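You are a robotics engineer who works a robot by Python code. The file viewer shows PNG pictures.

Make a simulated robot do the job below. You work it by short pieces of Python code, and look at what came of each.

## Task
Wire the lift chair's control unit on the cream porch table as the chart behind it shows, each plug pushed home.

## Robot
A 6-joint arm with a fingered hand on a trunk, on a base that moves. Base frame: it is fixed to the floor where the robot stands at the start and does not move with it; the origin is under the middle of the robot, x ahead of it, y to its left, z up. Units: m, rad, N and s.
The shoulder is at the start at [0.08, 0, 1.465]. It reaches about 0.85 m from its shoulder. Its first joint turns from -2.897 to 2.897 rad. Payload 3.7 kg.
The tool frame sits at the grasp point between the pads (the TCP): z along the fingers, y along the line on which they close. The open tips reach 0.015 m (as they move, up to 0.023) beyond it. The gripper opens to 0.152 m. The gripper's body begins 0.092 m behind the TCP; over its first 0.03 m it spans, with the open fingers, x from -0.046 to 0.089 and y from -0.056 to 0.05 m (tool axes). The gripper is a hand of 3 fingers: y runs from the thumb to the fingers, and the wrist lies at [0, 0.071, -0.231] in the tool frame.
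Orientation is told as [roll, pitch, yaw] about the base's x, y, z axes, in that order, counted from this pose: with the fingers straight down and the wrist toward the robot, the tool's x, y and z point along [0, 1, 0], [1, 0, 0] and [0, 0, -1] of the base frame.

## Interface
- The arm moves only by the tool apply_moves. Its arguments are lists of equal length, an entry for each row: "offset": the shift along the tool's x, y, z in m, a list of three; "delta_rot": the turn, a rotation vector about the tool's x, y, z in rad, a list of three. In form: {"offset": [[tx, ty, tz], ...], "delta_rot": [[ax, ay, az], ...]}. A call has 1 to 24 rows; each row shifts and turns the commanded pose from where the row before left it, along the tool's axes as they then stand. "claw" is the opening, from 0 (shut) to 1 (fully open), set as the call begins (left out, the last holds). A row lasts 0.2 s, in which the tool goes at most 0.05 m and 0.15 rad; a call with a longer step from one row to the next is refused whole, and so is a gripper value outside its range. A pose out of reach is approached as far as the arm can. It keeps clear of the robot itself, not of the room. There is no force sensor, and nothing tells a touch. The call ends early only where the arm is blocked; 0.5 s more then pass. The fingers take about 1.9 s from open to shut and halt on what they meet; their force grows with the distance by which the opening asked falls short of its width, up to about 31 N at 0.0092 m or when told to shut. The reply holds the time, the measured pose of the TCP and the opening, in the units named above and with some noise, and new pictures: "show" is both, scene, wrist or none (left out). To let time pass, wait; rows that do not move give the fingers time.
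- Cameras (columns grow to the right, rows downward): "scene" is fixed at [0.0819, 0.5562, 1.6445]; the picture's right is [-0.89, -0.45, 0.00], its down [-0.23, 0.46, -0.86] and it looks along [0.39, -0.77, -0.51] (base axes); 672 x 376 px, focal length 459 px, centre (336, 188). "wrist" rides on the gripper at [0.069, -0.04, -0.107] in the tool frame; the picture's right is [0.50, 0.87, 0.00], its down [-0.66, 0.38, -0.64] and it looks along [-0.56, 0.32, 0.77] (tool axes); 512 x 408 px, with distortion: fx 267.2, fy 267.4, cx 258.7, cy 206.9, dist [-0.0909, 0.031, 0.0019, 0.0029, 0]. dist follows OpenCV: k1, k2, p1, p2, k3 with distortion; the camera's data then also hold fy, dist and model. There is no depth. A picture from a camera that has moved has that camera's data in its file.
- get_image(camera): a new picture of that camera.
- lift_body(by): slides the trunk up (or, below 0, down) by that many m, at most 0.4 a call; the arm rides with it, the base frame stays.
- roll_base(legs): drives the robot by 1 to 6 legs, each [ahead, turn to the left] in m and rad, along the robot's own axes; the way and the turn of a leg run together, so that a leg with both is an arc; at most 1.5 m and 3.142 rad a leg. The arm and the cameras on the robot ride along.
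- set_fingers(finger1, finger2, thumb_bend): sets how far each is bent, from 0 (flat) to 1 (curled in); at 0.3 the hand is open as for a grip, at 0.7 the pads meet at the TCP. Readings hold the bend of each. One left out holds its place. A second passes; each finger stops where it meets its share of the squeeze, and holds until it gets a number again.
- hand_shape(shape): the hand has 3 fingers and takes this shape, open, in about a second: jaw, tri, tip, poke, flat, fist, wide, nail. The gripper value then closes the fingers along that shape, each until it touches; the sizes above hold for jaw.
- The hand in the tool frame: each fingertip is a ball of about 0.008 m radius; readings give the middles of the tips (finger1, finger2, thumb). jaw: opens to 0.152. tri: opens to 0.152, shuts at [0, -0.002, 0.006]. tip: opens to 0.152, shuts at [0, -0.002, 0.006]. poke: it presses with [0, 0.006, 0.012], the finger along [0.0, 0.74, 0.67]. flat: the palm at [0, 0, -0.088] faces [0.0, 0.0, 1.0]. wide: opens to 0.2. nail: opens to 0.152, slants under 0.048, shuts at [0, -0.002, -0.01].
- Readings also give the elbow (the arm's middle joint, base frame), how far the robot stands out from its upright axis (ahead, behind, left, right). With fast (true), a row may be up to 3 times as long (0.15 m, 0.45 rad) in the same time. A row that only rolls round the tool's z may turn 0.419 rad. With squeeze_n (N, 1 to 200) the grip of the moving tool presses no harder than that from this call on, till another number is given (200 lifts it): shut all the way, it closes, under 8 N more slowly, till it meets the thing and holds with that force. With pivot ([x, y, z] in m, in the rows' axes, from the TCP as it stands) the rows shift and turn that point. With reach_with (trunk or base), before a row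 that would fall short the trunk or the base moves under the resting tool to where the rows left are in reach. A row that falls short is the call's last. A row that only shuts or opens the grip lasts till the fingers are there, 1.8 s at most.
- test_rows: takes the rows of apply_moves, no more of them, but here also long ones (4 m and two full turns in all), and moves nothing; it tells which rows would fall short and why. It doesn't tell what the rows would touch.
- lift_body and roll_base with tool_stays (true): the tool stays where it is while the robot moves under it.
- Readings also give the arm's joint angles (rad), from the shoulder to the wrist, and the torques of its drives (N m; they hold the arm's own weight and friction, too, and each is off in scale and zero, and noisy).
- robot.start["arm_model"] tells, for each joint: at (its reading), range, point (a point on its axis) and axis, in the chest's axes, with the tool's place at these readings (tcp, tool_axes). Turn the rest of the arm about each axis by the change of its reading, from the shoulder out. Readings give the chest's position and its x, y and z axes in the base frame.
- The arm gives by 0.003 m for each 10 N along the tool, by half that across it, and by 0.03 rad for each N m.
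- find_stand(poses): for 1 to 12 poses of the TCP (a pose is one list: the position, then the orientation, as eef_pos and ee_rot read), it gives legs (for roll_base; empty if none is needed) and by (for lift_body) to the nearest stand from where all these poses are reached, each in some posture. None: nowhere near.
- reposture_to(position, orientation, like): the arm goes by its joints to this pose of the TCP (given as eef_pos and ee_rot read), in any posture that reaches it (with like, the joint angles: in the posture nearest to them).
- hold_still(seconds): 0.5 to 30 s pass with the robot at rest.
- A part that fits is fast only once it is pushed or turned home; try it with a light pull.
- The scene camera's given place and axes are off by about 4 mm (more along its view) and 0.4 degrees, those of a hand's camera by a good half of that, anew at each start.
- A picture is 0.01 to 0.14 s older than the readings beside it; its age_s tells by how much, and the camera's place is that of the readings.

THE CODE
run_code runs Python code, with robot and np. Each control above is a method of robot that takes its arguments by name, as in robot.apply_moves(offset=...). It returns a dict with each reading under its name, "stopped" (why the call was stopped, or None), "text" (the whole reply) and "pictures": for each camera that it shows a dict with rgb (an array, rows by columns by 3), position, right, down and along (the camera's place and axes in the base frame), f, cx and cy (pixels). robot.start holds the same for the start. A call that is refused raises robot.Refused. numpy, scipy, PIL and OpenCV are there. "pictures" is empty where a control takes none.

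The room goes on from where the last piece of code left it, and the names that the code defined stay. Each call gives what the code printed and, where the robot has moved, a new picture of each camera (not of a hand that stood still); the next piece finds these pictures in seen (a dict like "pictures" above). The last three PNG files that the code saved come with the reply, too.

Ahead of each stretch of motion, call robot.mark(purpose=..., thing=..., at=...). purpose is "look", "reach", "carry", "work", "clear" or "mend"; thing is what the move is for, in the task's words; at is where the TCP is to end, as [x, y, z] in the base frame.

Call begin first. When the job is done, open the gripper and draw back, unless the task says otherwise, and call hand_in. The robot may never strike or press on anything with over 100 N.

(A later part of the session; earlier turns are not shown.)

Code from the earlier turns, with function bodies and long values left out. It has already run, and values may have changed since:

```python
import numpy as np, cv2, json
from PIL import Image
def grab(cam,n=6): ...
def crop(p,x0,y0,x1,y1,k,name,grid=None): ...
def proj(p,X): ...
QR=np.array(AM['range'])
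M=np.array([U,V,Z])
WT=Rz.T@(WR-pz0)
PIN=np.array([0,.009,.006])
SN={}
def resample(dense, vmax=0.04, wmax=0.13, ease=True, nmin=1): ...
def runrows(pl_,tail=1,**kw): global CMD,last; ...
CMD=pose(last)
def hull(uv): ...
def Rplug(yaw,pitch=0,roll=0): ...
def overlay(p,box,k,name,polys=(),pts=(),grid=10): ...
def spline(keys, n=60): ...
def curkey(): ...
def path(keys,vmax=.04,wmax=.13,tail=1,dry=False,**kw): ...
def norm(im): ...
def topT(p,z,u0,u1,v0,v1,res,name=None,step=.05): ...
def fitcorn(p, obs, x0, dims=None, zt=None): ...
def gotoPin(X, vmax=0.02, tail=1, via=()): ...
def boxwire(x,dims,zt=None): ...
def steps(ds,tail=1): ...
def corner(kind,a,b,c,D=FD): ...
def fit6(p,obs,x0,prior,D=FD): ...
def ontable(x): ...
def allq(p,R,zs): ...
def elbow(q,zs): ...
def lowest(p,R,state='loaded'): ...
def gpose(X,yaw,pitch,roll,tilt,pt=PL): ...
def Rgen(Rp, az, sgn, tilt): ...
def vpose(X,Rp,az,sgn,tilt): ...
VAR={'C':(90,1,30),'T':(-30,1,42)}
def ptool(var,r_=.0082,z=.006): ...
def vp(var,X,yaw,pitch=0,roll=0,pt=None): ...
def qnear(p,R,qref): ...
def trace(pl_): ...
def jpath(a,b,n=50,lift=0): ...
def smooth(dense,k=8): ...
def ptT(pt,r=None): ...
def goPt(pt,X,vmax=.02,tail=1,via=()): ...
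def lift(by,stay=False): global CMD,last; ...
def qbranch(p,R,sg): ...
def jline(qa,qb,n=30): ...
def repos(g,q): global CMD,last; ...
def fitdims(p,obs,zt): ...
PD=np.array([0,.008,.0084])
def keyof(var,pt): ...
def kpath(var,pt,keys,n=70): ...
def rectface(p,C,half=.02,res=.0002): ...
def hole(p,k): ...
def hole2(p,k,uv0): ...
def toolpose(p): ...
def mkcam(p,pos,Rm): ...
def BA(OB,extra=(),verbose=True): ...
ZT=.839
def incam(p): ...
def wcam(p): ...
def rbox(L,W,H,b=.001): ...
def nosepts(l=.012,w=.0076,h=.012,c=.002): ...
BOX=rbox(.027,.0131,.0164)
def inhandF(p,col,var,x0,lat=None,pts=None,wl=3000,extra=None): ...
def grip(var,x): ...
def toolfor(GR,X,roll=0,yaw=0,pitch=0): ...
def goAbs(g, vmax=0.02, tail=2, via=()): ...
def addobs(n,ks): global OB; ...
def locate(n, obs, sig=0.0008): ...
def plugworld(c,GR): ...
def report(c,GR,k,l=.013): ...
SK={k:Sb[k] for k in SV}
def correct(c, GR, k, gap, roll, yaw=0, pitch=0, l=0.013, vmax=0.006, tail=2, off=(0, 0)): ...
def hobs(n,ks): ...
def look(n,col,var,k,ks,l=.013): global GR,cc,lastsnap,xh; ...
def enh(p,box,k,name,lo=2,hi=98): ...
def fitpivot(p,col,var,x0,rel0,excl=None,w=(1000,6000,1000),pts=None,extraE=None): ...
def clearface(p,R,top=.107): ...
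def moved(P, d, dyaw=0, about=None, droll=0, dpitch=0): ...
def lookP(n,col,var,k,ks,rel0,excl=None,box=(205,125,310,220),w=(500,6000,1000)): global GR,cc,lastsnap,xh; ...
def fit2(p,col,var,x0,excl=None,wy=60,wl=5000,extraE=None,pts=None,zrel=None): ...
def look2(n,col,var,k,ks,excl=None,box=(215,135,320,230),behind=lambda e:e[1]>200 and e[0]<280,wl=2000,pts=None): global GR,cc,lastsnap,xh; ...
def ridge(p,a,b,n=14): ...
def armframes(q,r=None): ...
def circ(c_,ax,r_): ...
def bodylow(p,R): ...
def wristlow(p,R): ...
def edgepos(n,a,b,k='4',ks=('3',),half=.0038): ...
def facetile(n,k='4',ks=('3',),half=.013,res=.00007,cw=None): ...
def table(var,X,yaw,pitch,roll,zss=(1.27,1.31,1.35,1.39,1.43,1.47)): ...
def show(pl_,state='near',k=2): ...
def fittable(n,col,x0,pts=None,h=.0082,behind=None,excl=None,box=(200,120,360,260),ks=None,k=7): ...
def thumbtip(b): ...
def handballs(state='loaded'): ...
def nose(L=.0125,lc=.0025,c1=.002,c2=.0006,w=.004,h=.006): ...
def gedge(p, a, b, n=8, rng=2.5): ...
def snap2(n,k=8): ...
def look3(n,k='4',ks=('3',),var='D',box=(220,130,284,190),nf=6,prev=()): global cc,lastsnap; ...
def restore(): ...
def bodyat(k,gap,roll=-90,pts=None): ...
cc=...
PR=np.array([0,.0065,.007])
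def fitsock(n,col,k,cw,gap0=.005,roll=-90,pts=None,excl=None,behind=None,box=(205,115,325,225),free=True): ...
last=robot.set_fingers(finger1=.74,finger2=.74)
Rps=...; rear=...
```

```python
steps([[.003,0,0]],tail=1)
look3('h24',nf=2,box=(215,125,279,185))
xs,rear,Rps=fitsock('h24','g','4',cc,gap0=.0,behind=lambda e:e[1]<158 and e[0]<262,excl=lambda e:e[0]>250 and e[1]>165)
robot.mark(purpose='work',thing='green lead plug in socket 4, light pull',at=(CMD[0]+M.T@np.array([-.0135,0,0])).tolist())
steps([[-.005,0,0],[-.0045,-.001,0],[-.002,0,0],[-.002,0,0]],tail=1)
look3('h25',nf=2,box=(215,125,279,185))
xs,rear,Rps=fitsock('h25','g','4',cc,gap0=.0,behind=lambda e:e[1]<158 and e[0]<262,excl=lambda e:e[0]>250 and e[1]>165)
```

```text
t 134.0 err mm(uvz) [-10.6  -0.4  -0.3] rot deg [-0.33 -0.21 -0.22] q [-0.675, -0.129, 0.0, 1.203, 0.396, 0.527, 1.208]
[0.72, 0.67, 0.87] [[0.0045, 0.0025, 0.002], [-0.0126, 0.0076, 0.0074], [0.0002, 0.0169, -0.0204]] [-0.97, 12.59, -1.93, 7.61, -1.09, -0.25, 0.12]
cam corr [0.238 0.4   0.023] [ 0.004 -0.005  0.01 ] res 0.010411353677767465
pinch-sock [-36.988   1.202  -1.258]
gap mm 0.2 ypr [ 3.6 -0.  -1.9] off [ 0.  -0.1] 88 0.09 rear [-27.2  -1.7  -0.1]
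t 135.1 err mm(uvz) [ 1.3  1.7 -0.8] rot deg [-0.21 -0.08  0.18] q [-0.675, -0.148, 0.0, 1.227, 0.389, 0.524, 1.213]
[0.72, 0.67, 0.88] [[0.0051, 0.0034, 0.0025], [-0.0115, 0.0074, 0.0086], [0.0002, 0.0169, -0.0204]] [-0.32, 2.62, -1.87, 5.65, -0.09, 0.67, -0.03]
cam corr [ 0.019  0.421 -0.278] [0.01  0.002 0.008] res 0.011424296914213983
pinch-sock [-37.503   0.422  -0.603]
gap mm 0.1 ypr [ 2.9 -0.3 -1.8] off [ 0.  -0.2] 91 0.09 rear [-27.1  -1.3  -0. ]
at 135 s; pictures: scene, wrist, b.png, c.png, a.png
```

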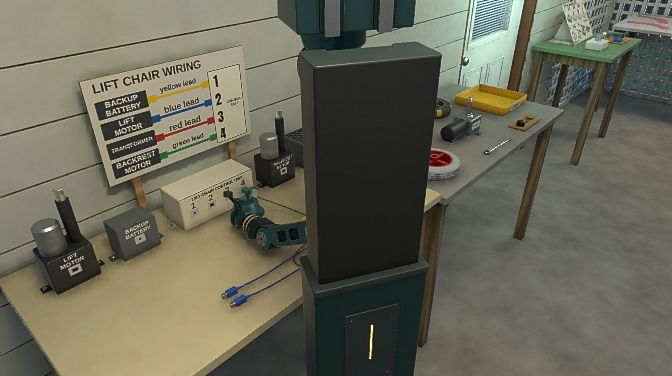

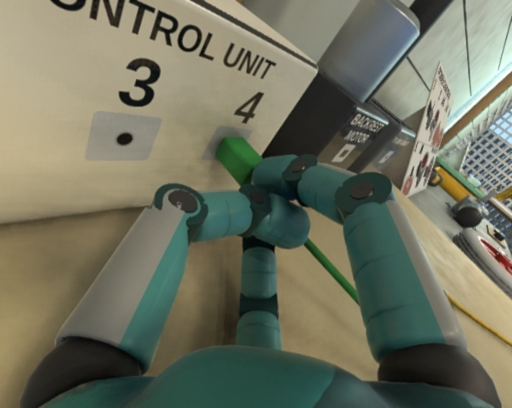

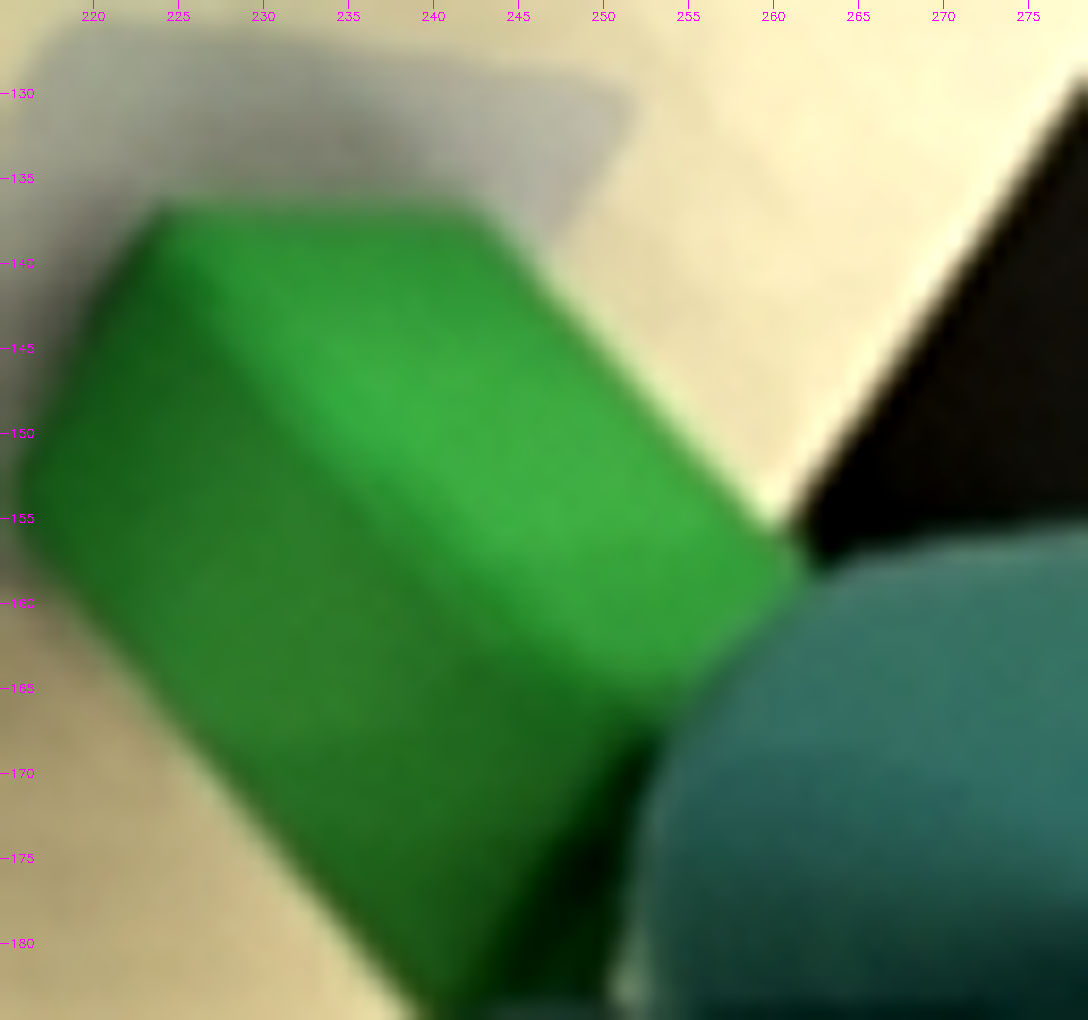

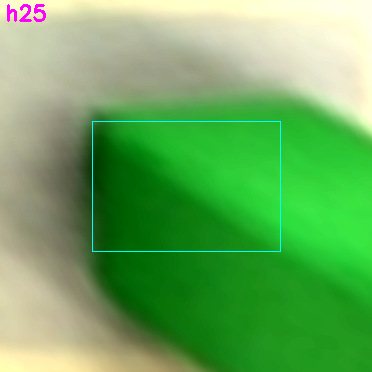

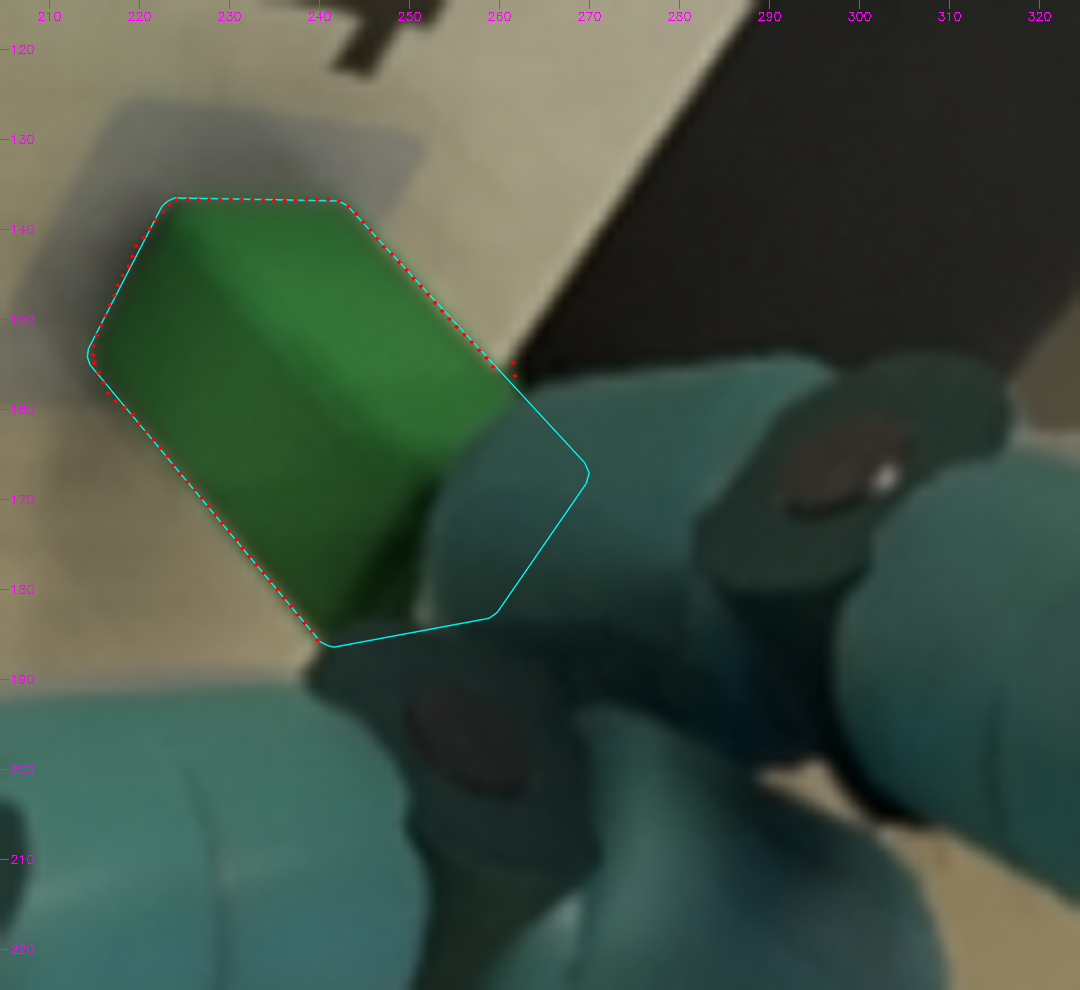

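```python
zss=(1.07,1.11,1.15,1.19,1.23,1.27,1.31,1.35,1.39,1.43)
print(zss)
for k in('LM','2','BM'):
  for t in(38,45,52,60):
    print(k,t,table('D',SK[k]-[.016,0,0],t-38,-1,-91,zss))
for X,yaw in[((.695,.10,.851),95),((.655,.10,.851),95)]:
  for t in(30,38,45,52): print('b',t,table('D',X,yaw,t-38,0,zss))
print(QR)
s=grab('scene',8);SN['S12']=s;crop(s,200,220,320,320,9,'a.png',10)
```

```text
(1.07, 1.11, 1.15, 1.19, 1.23, 1.27, 1.31, 1.35, 1.39, 1.43)
LM 38 +   --      --      --      --      --      --      --      --      --      --     | -   --      --      --      --      --      --      --      --      --      --   
LM 45 +   --      --      --      --      --      --      --      --      --      --     | -   --      --      --      --      --      --      --      --      --      --   
LM 52 +   --      --      --      --      --      --      --      --      --      --     | -   --      --      --      --      --      --      --      --      --      --   
LM 60 + -0.08/1.0 -0.06/1.0   --      --      --      --      --      --      --      --     | -  0.09/1.0 -0.10/1.0   --      --      --      --      --      --      --      --   
2 38 + -0.14/1.1 -0.07/1.0 -0.01/1.0  0.03/0.9  0.06/0.9  0.07/0.9  0.06/0.9  0.02/0.9 -0.06/1.0   --     | -  0.43/1.1  0.52/1.0  0.43/1.0  0.25/0.9  0.06/0.9 -0.13/0.9  0.06/0.9  0.29/0.9  0.55/1.0   --   
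2 45 + -0.06/1.0  0.03/0.9  0.11/0.8  0.17/0.8  0.21/0.8  0.22/0.7  0.21/0.7  0.17/0.8  0.08/0.9   --     | -  0.33/1.0  0.42/0.9  0.51/0.8  0.32/0.8  0.11/0.8 -0.12/0.7  0.07/0.7  0.31/0.8  0.56/0.9   --   
2 52 +  0.02/0.9  0.14/0.8  0.24/0.7  0.32/0.6  0.38/0.6  0.40/0.6  0.38/0.6  0.32/0.6  0.22/0.7  0.04/0.9  | -  0.24/0.9  0.34/0.8  0.45/0.7  0.42/0.6  0.17/0.6 -0.11/0.6  0.12/0.6  0.39/0.6  0.64/0.7  0.46/0.9
2 60 +  0.10/0.9  0.25/0.7  0.37/0.6  0.51/0.4  0.59/0.4  0.63/0.3  0.59/0.4  0.51/0.5  0.37/0.6  0.18/0.8  | -  0.15/0.9  0.26/0.7  0.37/0.6  0.51/0.4  0.31/0.4 -0.12/0.3  0.28/0.4  0.57/0.5  0.36/0.6  0.20/0.8
BM 38 + -0.05/0.8  0.00/0.6  0.08/0.5  0.23/0.4  0.54/0.2 -0.12/0.2  0.61/0.2  0.60/0.4  0.43/0.5  0.16/0.8  | -  0.25/0.8  0.35/0.6  0.46/0.5  0.59/0.4  0.73/0.2  0.89/0.2  0.57/0.2  0.22/0.4  0.06/0.5 -0.04/0.8
BM 45 +  0.08/0.9  0.22/0.7  0.35/0.6  0.45/0.5  0.22/0.4 -0.13/0.4  0.25/0.4  0.45/0.5  0.33/0.6  0.11/0.9  | -  0.24/0.9  0.34/0.7  0.45/0.6  0.58/0.5  0.72/0.4  0.88/0.4  0.96/0.4  0.67/0.5  0.45/0.6  0.27/0.9
BM 52 + -0.02/1.0  0.09/0.9  0.18/0.8  0.25/0.7  0.09/0.7 -0.13/0.6  0.13/0.7  0.25/0.7  0.16/0.8 -0.00/1.0  | -  0.24/1.0  0.34/0.9  0.46/0.8  0.58/0.7  0.73/0.7  0.88/0.6  1.06/0.7  0.91/0.7  0.72/0.8  0.54/1.0
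BM 60 + -0.17/1.1 -0.09/1.1 -0.03/1.0  0.01/0.9  0.03/0.9 -0.12/0.9  0.04/0.9  0.01/0.9 -0.04/1.0 -0.18/1.1  | -  0.28/1.1  0.38/1.1  0.49/1.0  0.62/0.9  0.76/0.9  0.92/0.9  1.09/0.9  1.06/0.9  0.93/1.0  0.45/1.1
b 30 + -0.96/1.9 -0.94/1.9 -0.90/1.9 -0.84/1.8 -0.77/1.7 -0.71/1.7 -0.66/1.6 -0.60/1.6 -0.55/1.5 -0.50/1.5  | - -0.32/1.9 -0.26/1.9 -0.18/1.9 -0.08/1.8  0.04/1.7  0.16/1.7  0.30/1.6  0.44/1.6  0.50/1.5  0.55/1.5
b 38 + -0.83/1.8 -0.83/1.8 -0.83/1.8 -0.81/1.8 -0.78/1.7 -0.76/1.7 -0.73/1.7 -0.70/1.7 -0.67/1.6 -0.63/1.6  | - -0.28/1.8 -0.21/1.8 -0.12/1.8 -0.01/1.8  0.12/1.7  0.25/1.7  0.32/1.7  0.35/1.7  0.38/1.6  0.41/1.6
b 45 + -0.74/1.7 -0.78/1.7 -0.80/1.8 -0.81/1.8 -0.81/1.8 -0.81/1.8 -0.80/1.8 -0.79/1.7 -0.77/1.7 -0.75/1.7  | - -0.23/1.7 -0.15/1.7 -0.04/1.8  0.07/1.8  0.20/1.8  0.24/1.8  0.25/1.8  0.26/1.7  0.28/1.7  0.30/1.7
b 52 + -0.69/1.7 -0.75/1.7 -0.79/1.8 -0.82/1.8 -0.85/1.8 -0.86/1.8 -0.87/1.8 -0.87/1.8 -0.87/1.8 -0.86/1.8  | - -0.17/1.7 -0.07/1.7  0.04/1.8  0.17/1.8  0.20/1.8  0.19/1.8  0.18/1.8  0.17/1.8  0.18/1.8  0.19/1.8
b 30 + -0.98/1.9 -0.94/1.9 -0.87/1.8 -0.79/1.8 -0.72/1.7 -0.65/1.6 -0.59/1.6 -0.54/1.5 -0.49/1.4 -0.44/1.4  | - -0.47/1.9 -0.39/1.9 -0.29/1.8 -0.18/1.8 -0.05/1.7  0.08/1.6  0.23/1.6  0.38/1.5  0.53/1.4  0.61/1.4
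b 38 + -0.82/1.8 -0.83/1.8 -0.82/1.8 -0.80/1.8 -0.77/1.7 -0.74/1.7 -0.71/1.7 -0.68/1.6 -0.65/1.6 -0.62/1.6  | - -0.43/1.8 -0.33/1.8 -0.22/1.8 -0.10/1.8  0.04/1.7  0.17/1.7  0.32/1.7  0.36/1.6  0.39/1.6  0.43/1.6
b 45 + -0.74/1.7 -0.79/1.8 -0.82/1.8 -0.84/1.8 -0.84/1.8 -0.83/1.8 -0.82/1.8 -0.81/1.8 -0.79/1.8 -0.77/1.7  | - -0.36/1.7 -0.26/1.8 -0.14/1.8 -0.01/1.8  0.13/1.8  0.21/1.8  0.22/1.8  0.24/1.8  0.25/1.8  0.27/1.7
b 52 + -0.71/1.7 -0.79/1.7 -0.84/1.8 -0.88/1.8 -0.90/1.9 -0.92/1.9 -0.93/1.9 -0.93/1.9 -0.92/1.9 -0.91/1.9  | - -0.28/1.7 -0.17/1.7 -0.05/1.8  0.09/1.8  0.14/1.9  0.13/1.9  0.12/1.9  0.12/1.9  0.13/1.9  0.14/1.9
[[-2.862  2.862]
 [-1.152  2.164]
 [ 0.     0.   ]
 [ 0.035  2.566]
 [-2.862  2.862]
 [-2.007  0.96 ]
 [-3.002  3.002]]
at 135 s; pictures: a.png
```

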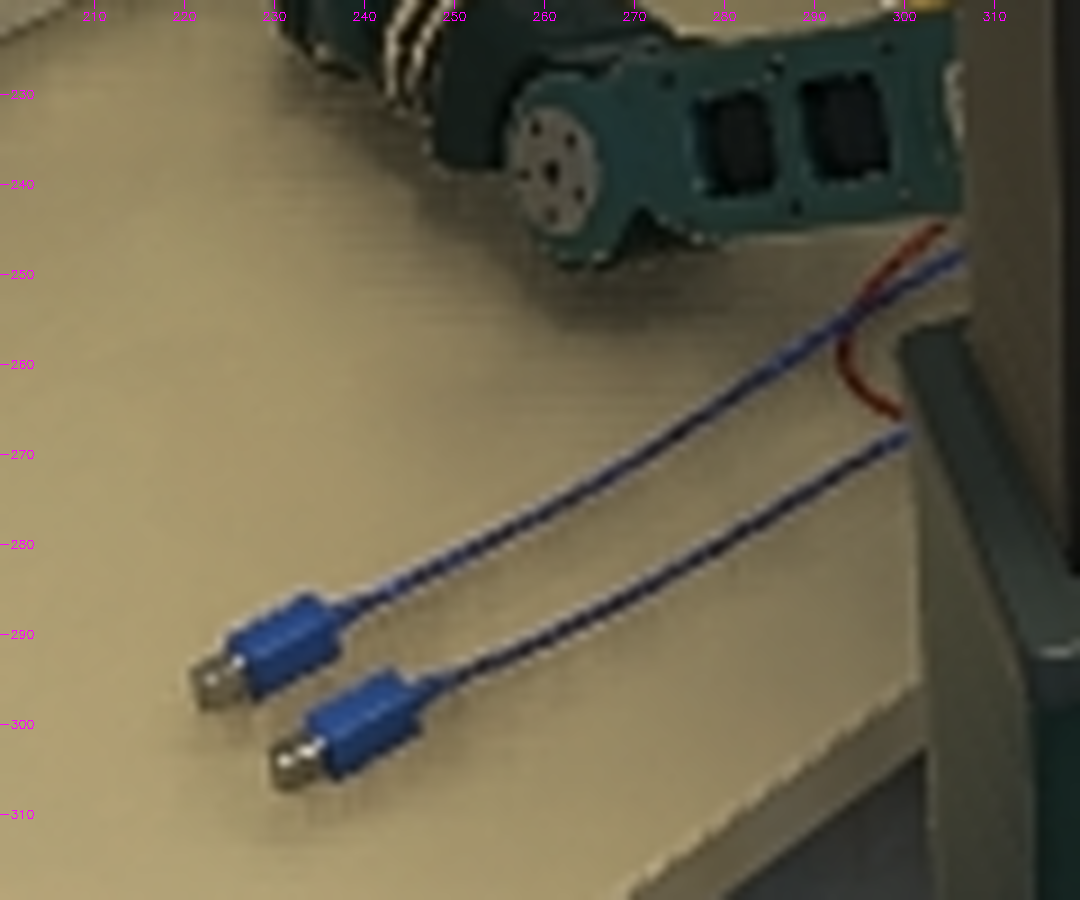

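```python
import inspect
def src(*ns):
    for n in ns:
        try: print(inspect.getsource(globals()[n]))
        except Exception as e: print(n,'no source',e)
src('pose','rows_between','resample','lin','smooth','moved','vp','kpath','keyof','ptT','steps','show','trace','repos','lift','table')
print(last['text'])
```

```text
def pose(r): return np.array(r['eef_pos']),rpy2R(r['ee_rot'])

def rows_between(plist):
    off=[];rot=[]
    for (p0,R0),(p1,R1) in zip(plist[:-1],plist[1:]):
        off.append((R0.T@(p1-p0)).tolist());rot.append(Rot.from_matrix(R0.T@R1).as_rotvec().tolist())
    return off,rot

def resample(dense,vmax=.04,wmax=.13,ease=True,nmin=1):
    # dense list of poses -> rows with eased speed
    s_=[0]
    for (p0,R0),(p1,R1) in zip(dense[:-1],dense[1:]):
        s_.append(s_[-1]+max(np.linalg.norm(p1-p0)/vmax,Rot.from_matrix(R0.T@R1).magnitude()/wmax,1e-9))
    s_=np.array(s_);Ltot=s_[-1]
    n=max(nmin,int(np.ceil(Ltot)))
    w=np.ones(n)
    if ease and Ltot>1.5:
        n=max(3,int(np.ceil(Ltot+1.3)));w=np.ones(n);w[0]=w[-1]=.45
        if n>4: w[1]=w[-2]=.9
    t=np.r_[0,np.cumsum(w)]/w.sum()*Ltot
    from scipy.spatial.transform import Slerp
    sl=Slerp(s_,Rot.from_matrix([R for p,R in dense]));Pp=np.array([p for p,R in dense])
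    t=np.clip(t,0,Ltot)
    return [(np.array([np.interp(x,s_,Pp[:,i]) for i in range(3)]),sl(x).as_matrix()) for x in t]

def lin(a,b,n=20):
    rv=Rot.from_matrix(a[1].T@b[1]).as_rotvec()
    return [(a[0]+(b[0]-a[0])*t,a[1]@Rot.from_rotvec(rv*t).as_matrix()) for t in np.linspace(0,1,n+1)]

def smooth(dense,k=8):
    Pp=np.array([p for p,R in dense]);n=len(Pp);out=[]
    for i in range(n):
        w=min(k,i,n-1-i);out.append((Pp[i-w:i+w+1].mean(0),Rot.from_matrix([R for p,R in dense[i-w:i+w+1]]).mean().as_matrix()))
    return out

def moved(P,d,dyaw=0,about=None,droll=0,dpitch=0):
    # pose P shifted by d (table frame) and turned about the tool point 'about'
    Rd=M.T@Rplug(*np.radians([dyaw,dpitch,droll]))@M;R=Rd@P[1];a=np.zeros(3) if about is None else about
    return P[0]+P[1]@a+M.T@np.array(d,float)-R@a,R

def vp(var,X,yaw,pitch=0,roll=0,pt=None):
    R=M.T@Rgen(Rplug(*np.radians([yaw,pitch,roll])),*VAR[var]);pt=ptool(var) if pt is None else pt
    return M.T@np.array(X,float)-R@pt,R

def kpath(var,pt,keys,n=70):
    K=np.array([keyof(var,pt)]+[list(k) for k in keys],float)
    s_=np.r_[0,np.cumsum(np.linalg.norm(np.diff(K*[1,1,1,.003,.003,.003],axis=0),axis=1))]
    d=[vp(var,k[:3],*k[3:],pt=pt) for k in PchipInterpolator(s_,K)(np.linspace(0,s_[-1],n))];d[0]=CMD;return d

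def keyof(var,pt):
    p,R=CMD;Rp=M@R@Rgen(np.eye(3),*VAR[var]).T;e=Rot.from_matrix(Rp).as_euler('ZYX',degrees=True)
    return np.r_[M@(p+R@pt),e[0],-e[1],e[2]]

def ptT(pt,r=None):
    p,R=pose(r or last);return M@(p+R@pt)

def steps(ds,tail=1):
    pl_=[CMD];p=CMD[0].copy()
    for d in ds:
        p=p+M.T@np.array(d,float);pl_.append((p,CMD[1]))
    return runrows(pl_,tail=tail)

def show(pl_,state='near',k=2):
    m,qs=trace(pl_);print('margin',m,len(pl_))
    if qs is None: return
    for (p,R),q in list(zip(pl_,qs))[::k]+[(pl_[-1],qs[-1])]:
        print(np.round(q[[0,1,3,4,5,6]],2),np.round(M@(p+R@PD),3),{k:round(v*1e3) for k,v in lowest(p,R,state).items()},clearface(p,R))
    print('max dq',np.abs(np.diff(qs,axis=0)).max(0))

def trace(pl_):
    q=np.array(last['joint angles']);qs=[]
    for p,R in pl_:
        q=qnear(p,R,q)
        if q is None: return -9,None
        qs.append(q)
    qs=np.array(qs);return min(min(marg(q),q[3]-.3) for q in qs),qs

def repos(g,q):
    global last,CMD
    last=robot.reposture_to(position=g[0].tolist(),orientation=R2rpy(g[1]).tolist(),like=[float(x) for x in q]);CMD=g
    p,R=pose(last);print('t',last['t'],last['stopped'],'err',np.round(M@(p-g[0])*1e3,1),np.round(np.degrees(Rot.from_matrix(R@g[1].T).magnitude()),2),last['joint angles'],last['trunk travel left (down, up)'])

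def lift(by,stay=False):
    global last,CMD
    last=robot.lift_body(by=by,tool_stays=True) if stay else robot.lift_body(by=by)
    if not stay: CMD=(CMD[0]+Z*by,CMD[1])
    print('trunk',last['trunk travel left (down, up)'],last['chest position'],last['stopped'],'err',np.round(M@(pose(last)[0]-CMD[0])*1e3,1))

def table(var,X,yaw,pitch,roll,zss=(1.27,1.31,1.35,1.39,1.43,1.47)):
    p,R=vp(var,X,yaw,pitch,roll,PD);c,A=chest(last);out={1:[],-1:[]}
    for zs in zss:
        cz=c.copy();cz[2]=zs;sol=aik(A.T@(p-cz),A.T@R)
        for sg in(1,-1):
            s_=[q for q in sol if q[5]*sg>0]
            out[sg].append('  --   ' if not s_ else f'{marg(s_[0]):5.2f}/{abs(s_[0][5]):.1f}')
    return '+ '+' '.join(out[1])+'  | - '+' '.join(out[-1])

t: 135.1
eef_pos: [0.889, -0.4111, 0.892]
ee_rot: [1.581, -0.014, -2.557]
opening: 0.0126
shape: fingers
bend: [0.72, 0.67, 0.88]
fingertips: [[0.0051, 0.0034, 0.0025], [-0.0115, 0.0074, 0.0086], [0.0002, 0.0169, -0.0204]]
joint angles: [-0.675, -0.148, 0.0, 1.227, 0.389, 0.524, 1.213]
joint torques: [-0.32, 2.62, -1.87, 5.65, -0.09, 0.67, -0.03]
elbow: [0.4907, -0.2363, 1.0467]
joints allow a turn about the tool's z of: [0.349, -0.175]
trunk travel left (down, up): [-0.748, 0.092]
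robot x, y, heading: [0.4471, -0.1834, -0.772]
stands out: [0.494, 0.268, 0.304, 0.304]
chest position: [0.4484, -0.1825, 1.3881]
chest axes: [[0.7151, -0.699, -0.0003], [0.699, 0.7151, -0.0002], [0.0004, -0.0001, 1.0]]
at 135 s; pictures: none, as the robot has not moved
```

```python
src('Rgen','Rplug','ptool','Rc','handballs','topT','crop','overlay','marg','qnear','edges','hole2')
print(VAR, WT, PIN)
S=grab('scene',8);Wp=grab('wrist',4)
Image.fromarray(S['rgb']).resize((1344,752),Image.LANCZOS).save('a.png')
Image.fromarray(Wp['rgb']).resize((1024,816),Image.LANCZOS).save('b.png')
```

```text
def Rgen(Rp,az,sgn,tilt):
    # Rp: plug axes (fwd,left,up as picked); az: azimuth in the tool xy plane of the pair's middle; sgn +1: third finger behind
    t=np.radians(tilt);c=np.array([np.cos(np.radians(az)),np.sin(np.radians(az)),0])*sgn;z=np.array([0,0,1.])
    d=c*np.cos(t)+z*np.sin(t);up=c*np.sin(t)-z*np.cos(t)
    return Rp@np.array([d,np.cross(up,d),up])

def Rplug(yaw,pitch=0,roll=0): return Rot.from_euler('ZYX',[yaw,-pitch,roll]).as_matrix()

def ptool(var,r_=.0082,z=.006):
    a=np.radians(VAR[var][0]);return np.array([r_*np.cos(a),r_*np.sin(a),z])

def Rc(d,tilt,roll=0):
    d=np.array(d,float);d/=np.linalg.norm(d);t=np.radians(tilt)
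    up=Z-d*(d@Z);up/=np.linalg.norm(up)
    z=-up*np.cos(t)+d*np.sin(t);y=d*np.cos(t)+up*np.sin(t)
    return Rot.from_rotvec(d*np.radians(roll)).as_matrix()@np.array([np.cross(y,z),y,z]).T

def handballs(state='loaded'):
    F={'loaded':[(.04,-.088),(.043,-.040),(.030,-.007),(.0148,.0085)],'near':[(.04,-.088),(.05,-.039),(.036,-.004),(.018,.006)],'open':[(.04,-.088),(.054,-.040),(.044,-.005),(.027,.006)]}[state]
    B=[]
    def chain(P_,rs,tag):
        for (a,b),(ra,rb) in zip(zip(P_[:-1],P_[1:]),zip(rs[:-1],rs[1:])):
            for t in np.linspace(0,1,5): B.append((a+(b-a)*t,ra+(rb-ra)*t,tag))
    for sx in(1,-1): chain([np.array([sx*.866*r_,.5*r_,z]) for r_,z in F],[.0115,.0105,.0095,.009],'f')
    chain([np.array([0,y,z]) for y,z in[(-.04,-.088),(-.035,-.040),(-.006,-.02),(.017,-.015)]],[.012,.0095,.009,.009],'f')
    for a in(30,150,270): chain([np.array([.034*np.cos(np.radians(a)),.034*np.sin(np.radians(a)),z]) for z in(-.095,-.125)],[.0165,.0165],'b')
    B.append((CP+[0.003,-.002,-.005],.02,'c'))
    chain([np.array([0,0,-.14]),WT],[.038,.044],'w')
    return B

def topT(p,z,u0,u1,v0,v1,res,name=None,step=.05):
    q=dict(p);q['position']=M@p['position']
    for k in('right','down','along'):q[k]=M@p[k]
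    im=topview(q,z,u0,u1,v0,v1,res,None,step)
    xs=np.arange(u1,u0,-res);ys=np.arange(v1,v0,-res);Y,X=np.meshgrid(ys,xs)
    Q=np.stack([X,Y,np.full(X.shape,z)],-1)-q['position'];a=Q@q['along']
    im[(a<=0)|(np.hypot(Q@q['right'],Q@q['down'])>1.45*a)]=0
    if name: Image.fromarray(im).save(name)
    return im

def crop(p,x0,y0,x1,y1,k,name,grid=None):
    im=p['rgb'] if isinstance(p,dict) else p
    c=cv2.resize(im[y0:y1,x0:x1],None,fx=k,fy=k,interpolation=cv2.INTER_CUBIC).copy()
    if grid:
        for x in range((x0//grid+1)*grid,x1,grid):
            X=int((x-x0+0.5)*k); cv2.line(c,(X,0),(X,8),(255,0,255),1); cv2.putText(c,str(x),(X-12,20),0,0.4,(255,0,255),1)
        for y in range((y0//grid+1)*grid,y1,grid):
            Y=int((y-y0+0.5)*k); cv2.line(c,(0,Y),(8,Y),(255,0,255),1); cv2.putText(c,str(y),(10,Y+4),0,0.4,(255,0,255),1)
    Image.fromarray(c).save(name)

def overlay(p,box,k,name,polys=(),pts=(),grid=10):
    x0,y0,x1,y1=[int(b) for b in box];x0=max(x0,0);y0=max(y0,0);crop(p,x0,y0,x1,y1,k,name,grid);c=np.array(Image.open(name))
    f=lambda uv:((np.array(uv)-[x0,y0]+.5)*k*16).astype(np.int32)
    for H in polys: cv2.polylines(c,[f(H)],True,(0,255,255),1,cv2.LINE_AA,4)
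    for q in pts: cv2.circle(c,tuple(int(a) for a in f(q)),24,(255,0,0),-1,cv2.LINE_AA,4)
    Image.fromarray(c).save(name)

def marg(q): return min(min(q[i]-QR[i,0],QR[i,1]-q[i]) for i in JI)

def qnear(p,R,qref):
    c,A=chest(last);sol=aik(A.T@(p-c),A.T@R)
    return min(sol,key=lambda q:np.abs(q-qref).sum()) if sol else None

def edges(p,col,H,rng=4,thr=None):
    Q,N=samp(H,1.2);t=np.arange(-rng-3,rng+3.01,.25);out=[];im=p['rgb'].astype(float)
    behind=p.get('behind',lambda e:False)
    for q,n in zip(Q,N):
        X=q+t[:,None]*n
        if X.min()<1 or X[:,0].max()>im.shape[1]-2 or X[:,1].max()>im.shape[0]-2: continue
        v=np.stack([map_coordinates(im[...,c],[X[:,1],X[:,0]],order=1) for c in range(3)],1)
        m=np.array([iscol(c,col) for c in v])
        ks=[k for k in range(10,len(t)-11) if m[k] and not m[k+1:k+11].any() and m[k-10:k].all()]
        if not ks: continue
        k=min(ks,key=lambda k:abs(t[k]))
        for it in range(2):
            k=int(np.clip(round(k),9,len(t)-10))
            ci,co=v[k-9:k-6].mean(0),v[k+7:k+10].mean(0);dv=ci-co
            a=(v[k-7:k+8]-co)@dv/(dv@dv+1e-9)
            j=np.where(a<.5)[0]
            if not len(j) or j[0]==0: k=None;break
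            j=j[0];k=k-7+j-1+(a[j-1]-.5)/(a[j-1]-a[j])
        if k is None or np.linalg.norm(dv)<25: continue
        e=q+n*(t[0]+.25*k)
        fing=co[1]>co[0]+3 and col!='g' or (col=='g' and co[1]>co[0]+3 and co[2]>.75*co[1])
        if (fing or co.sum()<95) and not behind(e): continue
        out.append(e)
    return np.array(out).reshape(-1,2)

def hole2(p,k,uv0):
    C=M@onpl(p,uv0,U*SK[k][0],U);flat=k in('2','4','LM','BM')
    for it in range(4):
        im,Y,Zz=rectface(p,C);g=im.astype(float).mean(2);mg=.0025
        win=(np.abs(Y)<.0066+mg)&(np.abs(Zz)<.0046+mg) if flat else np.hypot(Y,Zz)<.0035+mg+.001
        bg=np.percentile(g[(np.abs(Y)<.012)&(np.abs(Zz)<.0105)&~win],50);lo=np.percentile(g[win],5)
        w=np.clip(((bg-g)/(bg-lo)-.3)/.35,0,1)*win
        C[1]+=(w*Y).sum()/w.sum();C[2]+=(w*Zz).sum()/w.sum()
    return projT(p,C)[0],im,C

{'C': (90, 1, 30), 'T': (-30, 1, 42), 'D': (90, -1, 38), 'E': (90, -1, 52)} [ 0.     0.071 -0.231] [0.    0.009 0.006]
at 135 s; pictures: a.png, b.png
```

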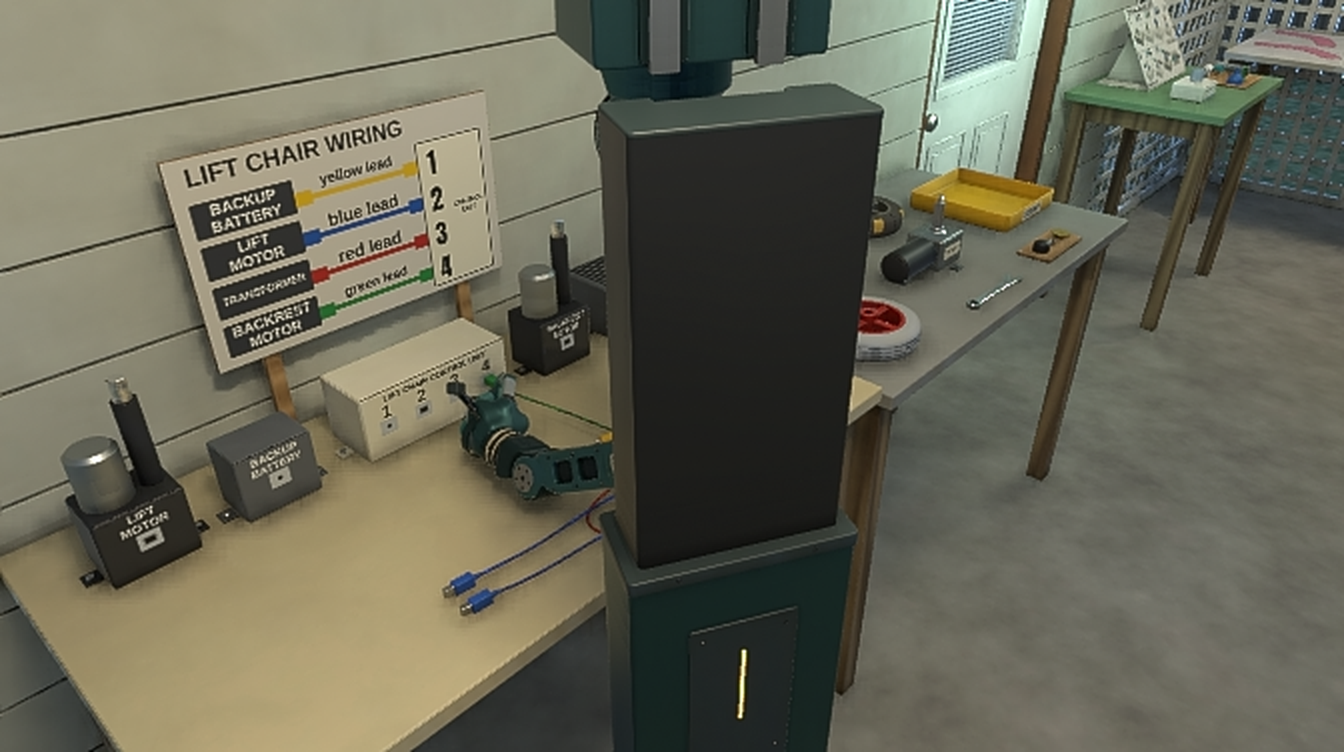

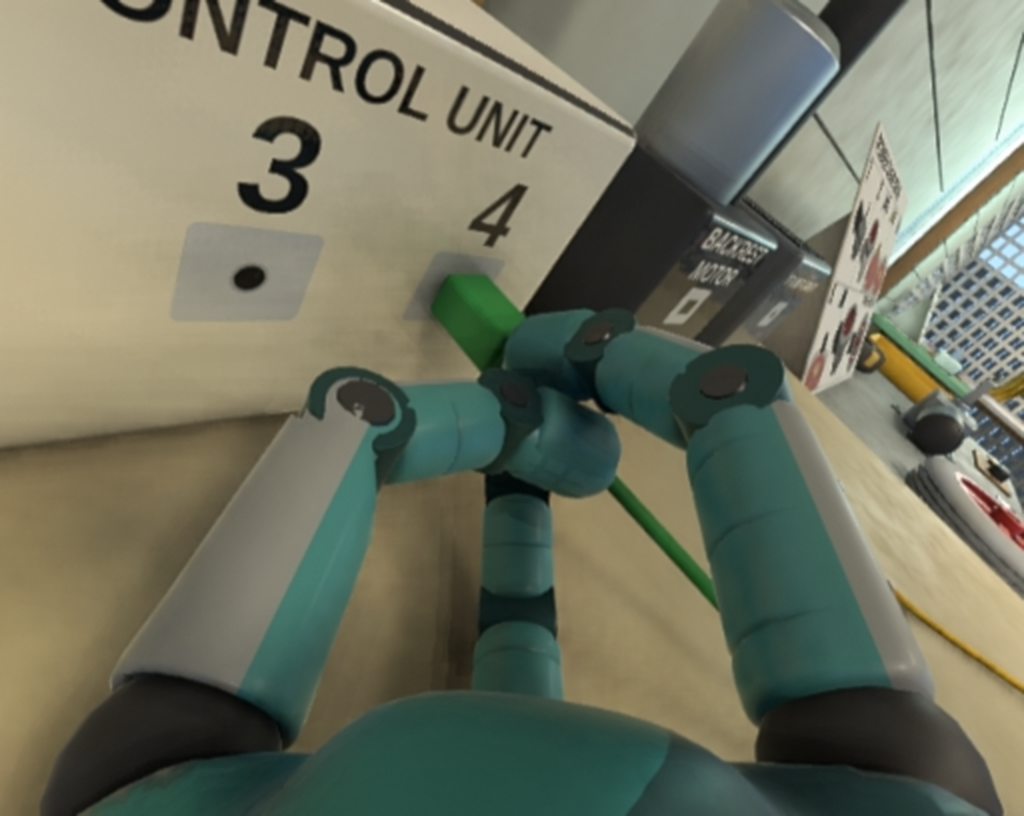

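```python
print(keyof('D',PD))
k0=keyof('D',PD)
d=kpath('D',PD,[(k0[0]-.015,k0[1]+.025,k0[2]+.002,k0[3],k0[4],k0[5]),(k0[0]-.05,k0[1]+.06,k0[2]+.03,k0[3]+3,0,-85),(.86,-.07,.99,20,0,-70)])
pl_=resample(d,.04,.13);show(pl_,k=1)
S=grab('scene',10)
crop(S,205,270,265,320,16,'a.png',5)
for X,yaw in(((.695,.09,.8515),95),((.695,.07,.92),95),((.695,.05,.96),90)):
    g=vp('D',X,yaw,0,0,PD);print(X,qbranch(*g,-1),qbranch(*g,1))
g=vp('D',(.966,-.0516,.8893),11,-1,-91,PD);print(qbranch(*g,-1),qbranch(*g,1))
```

```text
[  0.965  -0.177   0.893  10.521  -0.314 -90.73 ]
margin 0.23039748683472627 8
[-0.67 -0.16  1.24  0.39  0.52  1.22] [ 0.965 -0.177  0.893] {'f': 0, 'b': 7, 'c': 105, 'w': 9} {'fing': 9, 'thumb': 9, 'b': 9, 'c': 9, 'w': 9}
[-0.74 -0.17  1.26  0.52  0.54  1.1 ] [ 0.958 -0.164  0.894] {'f': 1, 'b': 8, 'c': 105, 'w': 10} {'fing': 9, 'thumb': 9, 'b': 9, 'c': 9, 'w': 9}
[-0.88 -0.21  1.33  0.76  0.59  0.9 ] [ 0.941 -0.141  0.9  ] {'f': 7, 'b': 15, 'c': 113, 'w': 17} {'fing': 9, 'thumb': 9, 'b': 9, 'c': 9, 'w': 9}
[-1.   -0.3   1.52  0.99  0.57  0.74] [ 0.921 -0.122  0.917] {'f': 26, 'b': 38, 'c': 139, 'w': 44} {'fing': 9, 'thumb': 9, 'b': 9, 'c': 9, 'w': 9}
[-1.12 -0.38  1.69  1.23  0.59  0.56] [ 0.902 -0.105  0.937] {'f': 48, 'b': 63, 'c': 167, 'w': 75} {'fing': 9, 'thumb': 9, 'b': 9, 'c': 9, 'w': 9}
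[-1.24 -0.45  1.87  1.44  0.64  0.41] [ 0.883 -0.088  0.958] {'f': 72, 'b': 90, 'c': 197, 'w': 108} {'fing': 9, 'thumb': 9, 'b': 9, 'c': 9, 'w': 9}
[-1.34 -0.5   2.02  1.61  0.7   0.3 ] [ 0.867 -0.076  0.979] {'f': 96, 'b': 118, 'c': 226, 'w': 138} {'fing': 9, 'thumb': 9, 'b': 9, 'c': 9, 'w': 9}
[-1.39 -0.53  2.1   1.68  0.73  0.26] [ 0.86 -0.07  0.99] {'f': 109, 'b': 133, 'c': 242, 'w': 155} {'fing': 9, 'thumb': 9, 'b': 9, 'c': 9, 'w': 9}
[-1.39 -0.53  2.1   1.68  0.73  0.26] [ 0.86 -0.07  0.99] {'f': 109, 'b': 133, 'c': 242, 'w': 155} {'fing': 9, 'thumb': 9, 'b': 9, 'c': 9, 'w': 9}
max dq [0.139 0.089 0.    0.187 0.239 0.057 0.197]
(0.695, 0.09, 0.8515) [-0.456 -0.385  0.     1.87   1.349 -1.689  1.456] [-0.456 -0.385  0.     1.87  -1.793  1.689 -1.685]
(0.695, 0.07, 0.92) [-0.334 -0.397  0.     2.139  1.401 -1.859  1.688] [-0.334 -0.397  0.     2.139 -1.74   1.859 -1.453]
(0.695, 0.05, 0.96) [-0.18  -0.42   0.     2.305  1.463 -1.944  1.829] [-0.18  -0.42   0.     2.305 -1.678  1.944 -1.312]
[-1.184  0.002  0.     1.066 -2.083 -0.822 -2.461] [-1.184  0.002  0.     1.066  1.058  0.822  0.681]
at 135 s; pictures: a.png
```

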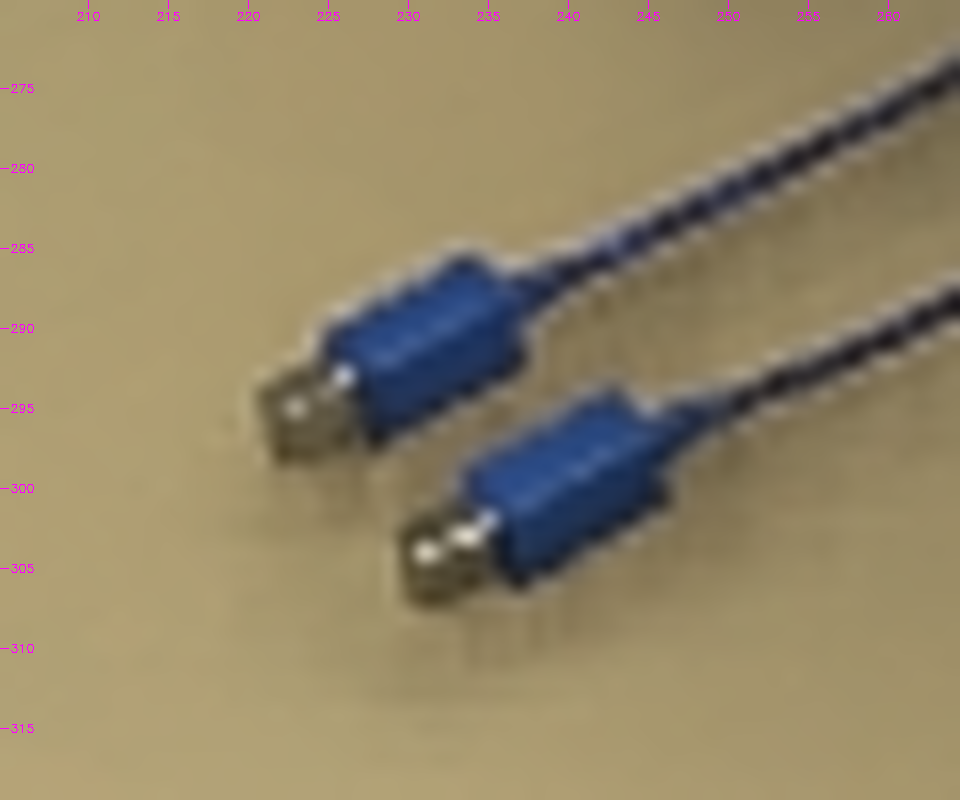

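```python
def fitscene(S,col,x0,pts=None,h=.0082,off=(2.7,-.4),box=None,k=16):
    pts=BOX if pts is None else pts
    c=dict(S);c['cx']=S['cx']+off[0];c['cy']=S['cy']+off[1]
    md=lambda x,pp=pts:(pp@Rplug(x[2]).T+[x[0],x[1],ZT+h])@M
    x=np.array([x0[0],x0[1],np.radians(x0[2])])
    im=S['rgb'].astype(float)
    return c,md,x
c,md,x=fitscene(S,'b',(.695,.12,95))
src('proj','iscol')
from scipy.optimize import minimize
def softfit(S,x0,score,pts=None,h=.0082,off=(2.7,-.4)):
    pts=BOX if pts is None else pts
    c=dict(S);c['cx']=S['cx']+off[0];c['cy']=S['cy']+off[1]
    md=lambda x:(pts@Rplug(np.radians(x[2])).T+[x[0],x[1],ZT+h])@M
    H=hull(proj(c,md(x0)));m=H.mean(0).astype(int);K=8;r_=14
    sub=cv2.resize(score[m[1]-r_:m[1]+r_,m[0]-r_:m[0]+r_].astype(np.float32),None,fx=K,fy=K,interpolation=cv2.INTER_CUBIC)
    def f(y):
        x=np.array(x0)+y*[.001,.001,1];H=(hull(proj(c,md(x)))-(m-r_)+.5)*K
        mk=np.zeros(sub.shape,np.uint8);cv2.fillPoly(mk,[(H*16).astype(np.int32)],255,cv2.LINE_AA,4)
        return -(sub*mk).sum()/255/K/K+.002*y[2]**2
    o=min((minimize(f,s0,method='Nelder-Mead',options=dict(initial_simplex=s0+np.r_[np.zeros((1,3)),np.eye(3)*4])) for s0 in np.array([[0,0,0.],[0,6,0],[0,-6,0]])),key=lambda o:o.fun)
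    x=np.array(x0)+o.x*[.001,.001,1];return x,hull(proj(c,md(x))),o.fun
im=S['rgb'].astype(float);sc=np.clip((im[...,2]-im[...,0]+5)/50,-1,1)
xb1,H1,f1=softfit(S,(.695,.123,95),sc);xb2,H2,f2=softfit(S,(.655,.123,95),sc);print(xb1,f1,xb2,f2)
overlay(S,(205,270,265,320),16,'a.png',[H1,H2])
def showj(qa,qb,n=9,state='near'):
    for (p,R) in jline(np.array(qa),np.array(qb),n):
        print(np.round(M@(p+R@PD),3),'wrist',np.round(M@(p+R@WT),3),{k:round(v*1e3) for k,v in lowest(p,R,state).items()})
ga=vp('D',(.92,-.12,.93),14,0,-85,PD);gb=vp('D',(.695,.09,.925),95,0,0,PD)
showj(qbranch(*ga,1),qbranch(*gb,-1))
print()
ga=vp('D',(.71,.09,.92),85,0,0,PD);gb=vp('D',(.93,-.05,.93),13,0,-85,PD)
showj(qbranch(*ga,-1),qbranch(*gb,1))
```

```text
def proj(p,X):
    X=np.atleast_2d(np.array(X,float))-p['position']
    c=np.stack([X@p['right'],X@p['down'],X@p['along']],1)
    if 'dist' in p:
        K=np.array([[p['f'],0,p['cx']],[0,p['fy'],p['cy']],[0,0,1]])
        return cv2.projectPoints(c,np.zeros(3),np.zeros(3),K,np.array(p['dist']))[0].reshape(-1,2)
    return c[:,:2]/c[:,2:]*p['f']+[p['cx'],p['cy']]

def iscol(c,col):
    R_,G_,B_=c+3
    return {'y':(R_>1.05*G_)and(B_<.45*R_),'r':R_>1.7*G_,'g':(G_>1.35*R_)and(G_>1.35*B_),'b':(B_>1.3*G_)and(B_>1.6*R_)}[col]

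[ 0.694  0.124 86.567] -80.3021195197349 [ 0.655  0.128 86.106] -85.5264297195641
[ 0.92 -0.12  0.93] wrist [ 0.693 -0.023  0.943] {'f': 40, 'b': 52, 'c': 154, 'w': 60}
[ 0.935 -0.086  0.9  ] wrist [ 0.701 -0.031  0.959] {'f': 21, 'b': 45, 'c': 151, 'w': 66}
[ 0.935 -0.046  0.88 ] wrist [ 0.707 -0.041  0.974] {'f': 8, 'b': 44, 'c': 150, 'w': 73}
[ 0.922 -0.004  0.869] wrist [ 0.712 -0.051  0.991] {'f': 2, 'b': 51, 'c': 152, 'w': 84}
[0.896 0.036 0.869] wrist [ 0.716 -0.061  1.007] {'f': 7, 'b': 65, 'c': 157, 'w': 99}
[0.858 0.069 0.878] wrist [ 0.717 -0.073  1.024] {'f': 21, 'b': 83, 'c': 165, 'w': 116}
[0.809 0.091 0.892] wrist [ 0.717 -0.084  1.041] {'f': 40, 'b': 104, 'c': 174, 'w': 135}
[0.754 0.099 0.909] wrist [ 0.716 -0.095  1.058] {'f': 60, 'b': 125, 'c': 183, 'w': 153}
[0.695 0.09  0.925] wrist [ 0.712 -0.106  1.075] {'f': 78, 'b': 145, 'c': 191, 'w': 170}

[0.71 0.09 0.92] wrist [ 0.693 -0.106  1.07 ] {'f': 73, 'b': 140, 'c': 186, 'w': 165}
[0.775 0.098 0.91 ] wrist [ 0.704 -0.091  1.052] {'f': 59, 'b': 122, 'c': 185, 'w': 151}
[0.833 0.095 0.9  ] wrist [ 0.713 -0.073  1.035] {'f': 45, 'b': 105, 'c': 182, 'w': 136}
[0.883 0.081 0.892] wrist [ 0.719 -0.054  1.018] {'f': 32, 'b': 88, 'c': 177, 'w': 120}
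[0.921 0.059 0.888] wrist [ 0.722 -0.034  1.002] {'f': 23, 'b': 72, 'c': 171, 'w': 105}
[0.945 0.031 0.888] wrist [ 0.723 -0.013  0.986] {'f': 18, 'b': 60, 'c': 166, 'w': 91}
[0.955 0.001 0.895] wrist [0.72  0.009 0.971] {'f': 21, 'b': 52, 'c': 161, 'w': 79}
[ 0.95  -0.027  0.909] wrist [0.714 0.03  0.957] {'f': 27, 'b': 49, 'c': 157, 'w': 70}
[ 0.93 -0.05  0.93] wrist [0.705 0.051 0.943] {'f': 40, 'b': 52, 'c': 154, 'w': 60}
at 135 s; pictures: a.png
```

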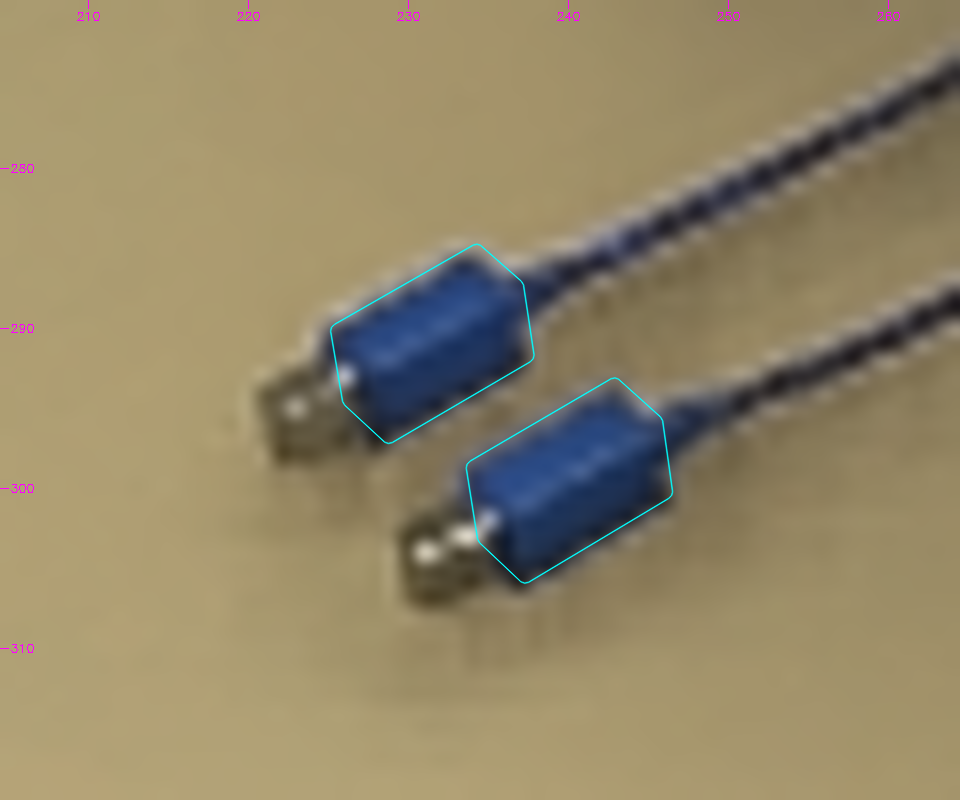

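```python
k0=keyof('D',PD)
d=kpath('D',PD,[(k0[0]-.012,k0[1]+.025,k0[2]+.001,k0[3],k0[4],k0[5]),(k0[0]-.04,k0[1]+.06,k0[2]+.025,k0[3]+3,0,-86),(.895,-.08,.975,24,0,-68)])
pl_=resample(d,.04,.13);m,qs=trace(pl_);print(m)
gb=vp('D',(.694,.095,.935),89,0,0,PD)
showj(qs[-1],qbranch(*gb,-1))
robot.mark(purpose='clear',thing='green lead plug in socket 4',at=pl_[-1][0].tolist())
last=robot.set_fingers(finger1=.63,finger2=.66,thumb_bend=1.0);print(last['bend'],last['fingertips'])
runrows(pl_,tail=0)
```

```text
0.36808348591849605
[ 0.895 -0.08   0.975] wrist [ 0.659 -0.033  1.031] {'f': 95, 'b': 121, 'c': 230, 'w': 144}
[ 0.906 -0.038  0.982] wrist [ 0.665 -0.04   1.038] {'f': 105, 'b': 132, 'c': 245, 'w': 155}
[0.906 0.004 0.988] wrist [ 0.671 -0.047  1.044] {'f': 114, 'b': 143, 'c': 255, 'w': 161}
[0.895 0.043 0.99 ] wrist [ 0.676 -0.055  1.051] {'f': 119, 'b': 151, 'c': 260, 'w': 168}
[0.871 0.077 0.987] wrist [ 0.681 -0.064  1.058] {'f': 119, 'b': 156, 'c': 260, 'w': 175}
[0.837 0.101 0.978] wrist [ 0.685 -0.073  1.064] {'f': 114, 'b': 158, 'c': 253, 'w': 181}
[0.795 0.113 0.964] wrist [ 0.687 -0.082  1.071] {'f': 105, 'b': 157, 'c': 241, 'w': 186}
[0.746 0.111 0.949] wrist [ 0.69  -0.092  1.078] {'f': 96, 'b': 155, 'c': 223, 'w': 183}
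[0.694 0.095 0.935] wrist [ 0.691 -0.102  1.085] {'f': 88, 'b': 155, 'c': 201, 'w': 180}
[0.64, 0.66, 1.0] [[0.0183, 0.0111, 0.0048], [-0.0115, 0.0074, 0.0086], [-0.0008, 0.0293, -0.0405]]
t 138.2 err mm(uvz) [1.9 0.1 0.1] rot deg [ 0.07 -0.13  0.1 ] q [-1.035, -0.499, 0.0, 2.049, 1.761, 0.305, 0.202]
at 138 s; pictures: scene, wrist
```

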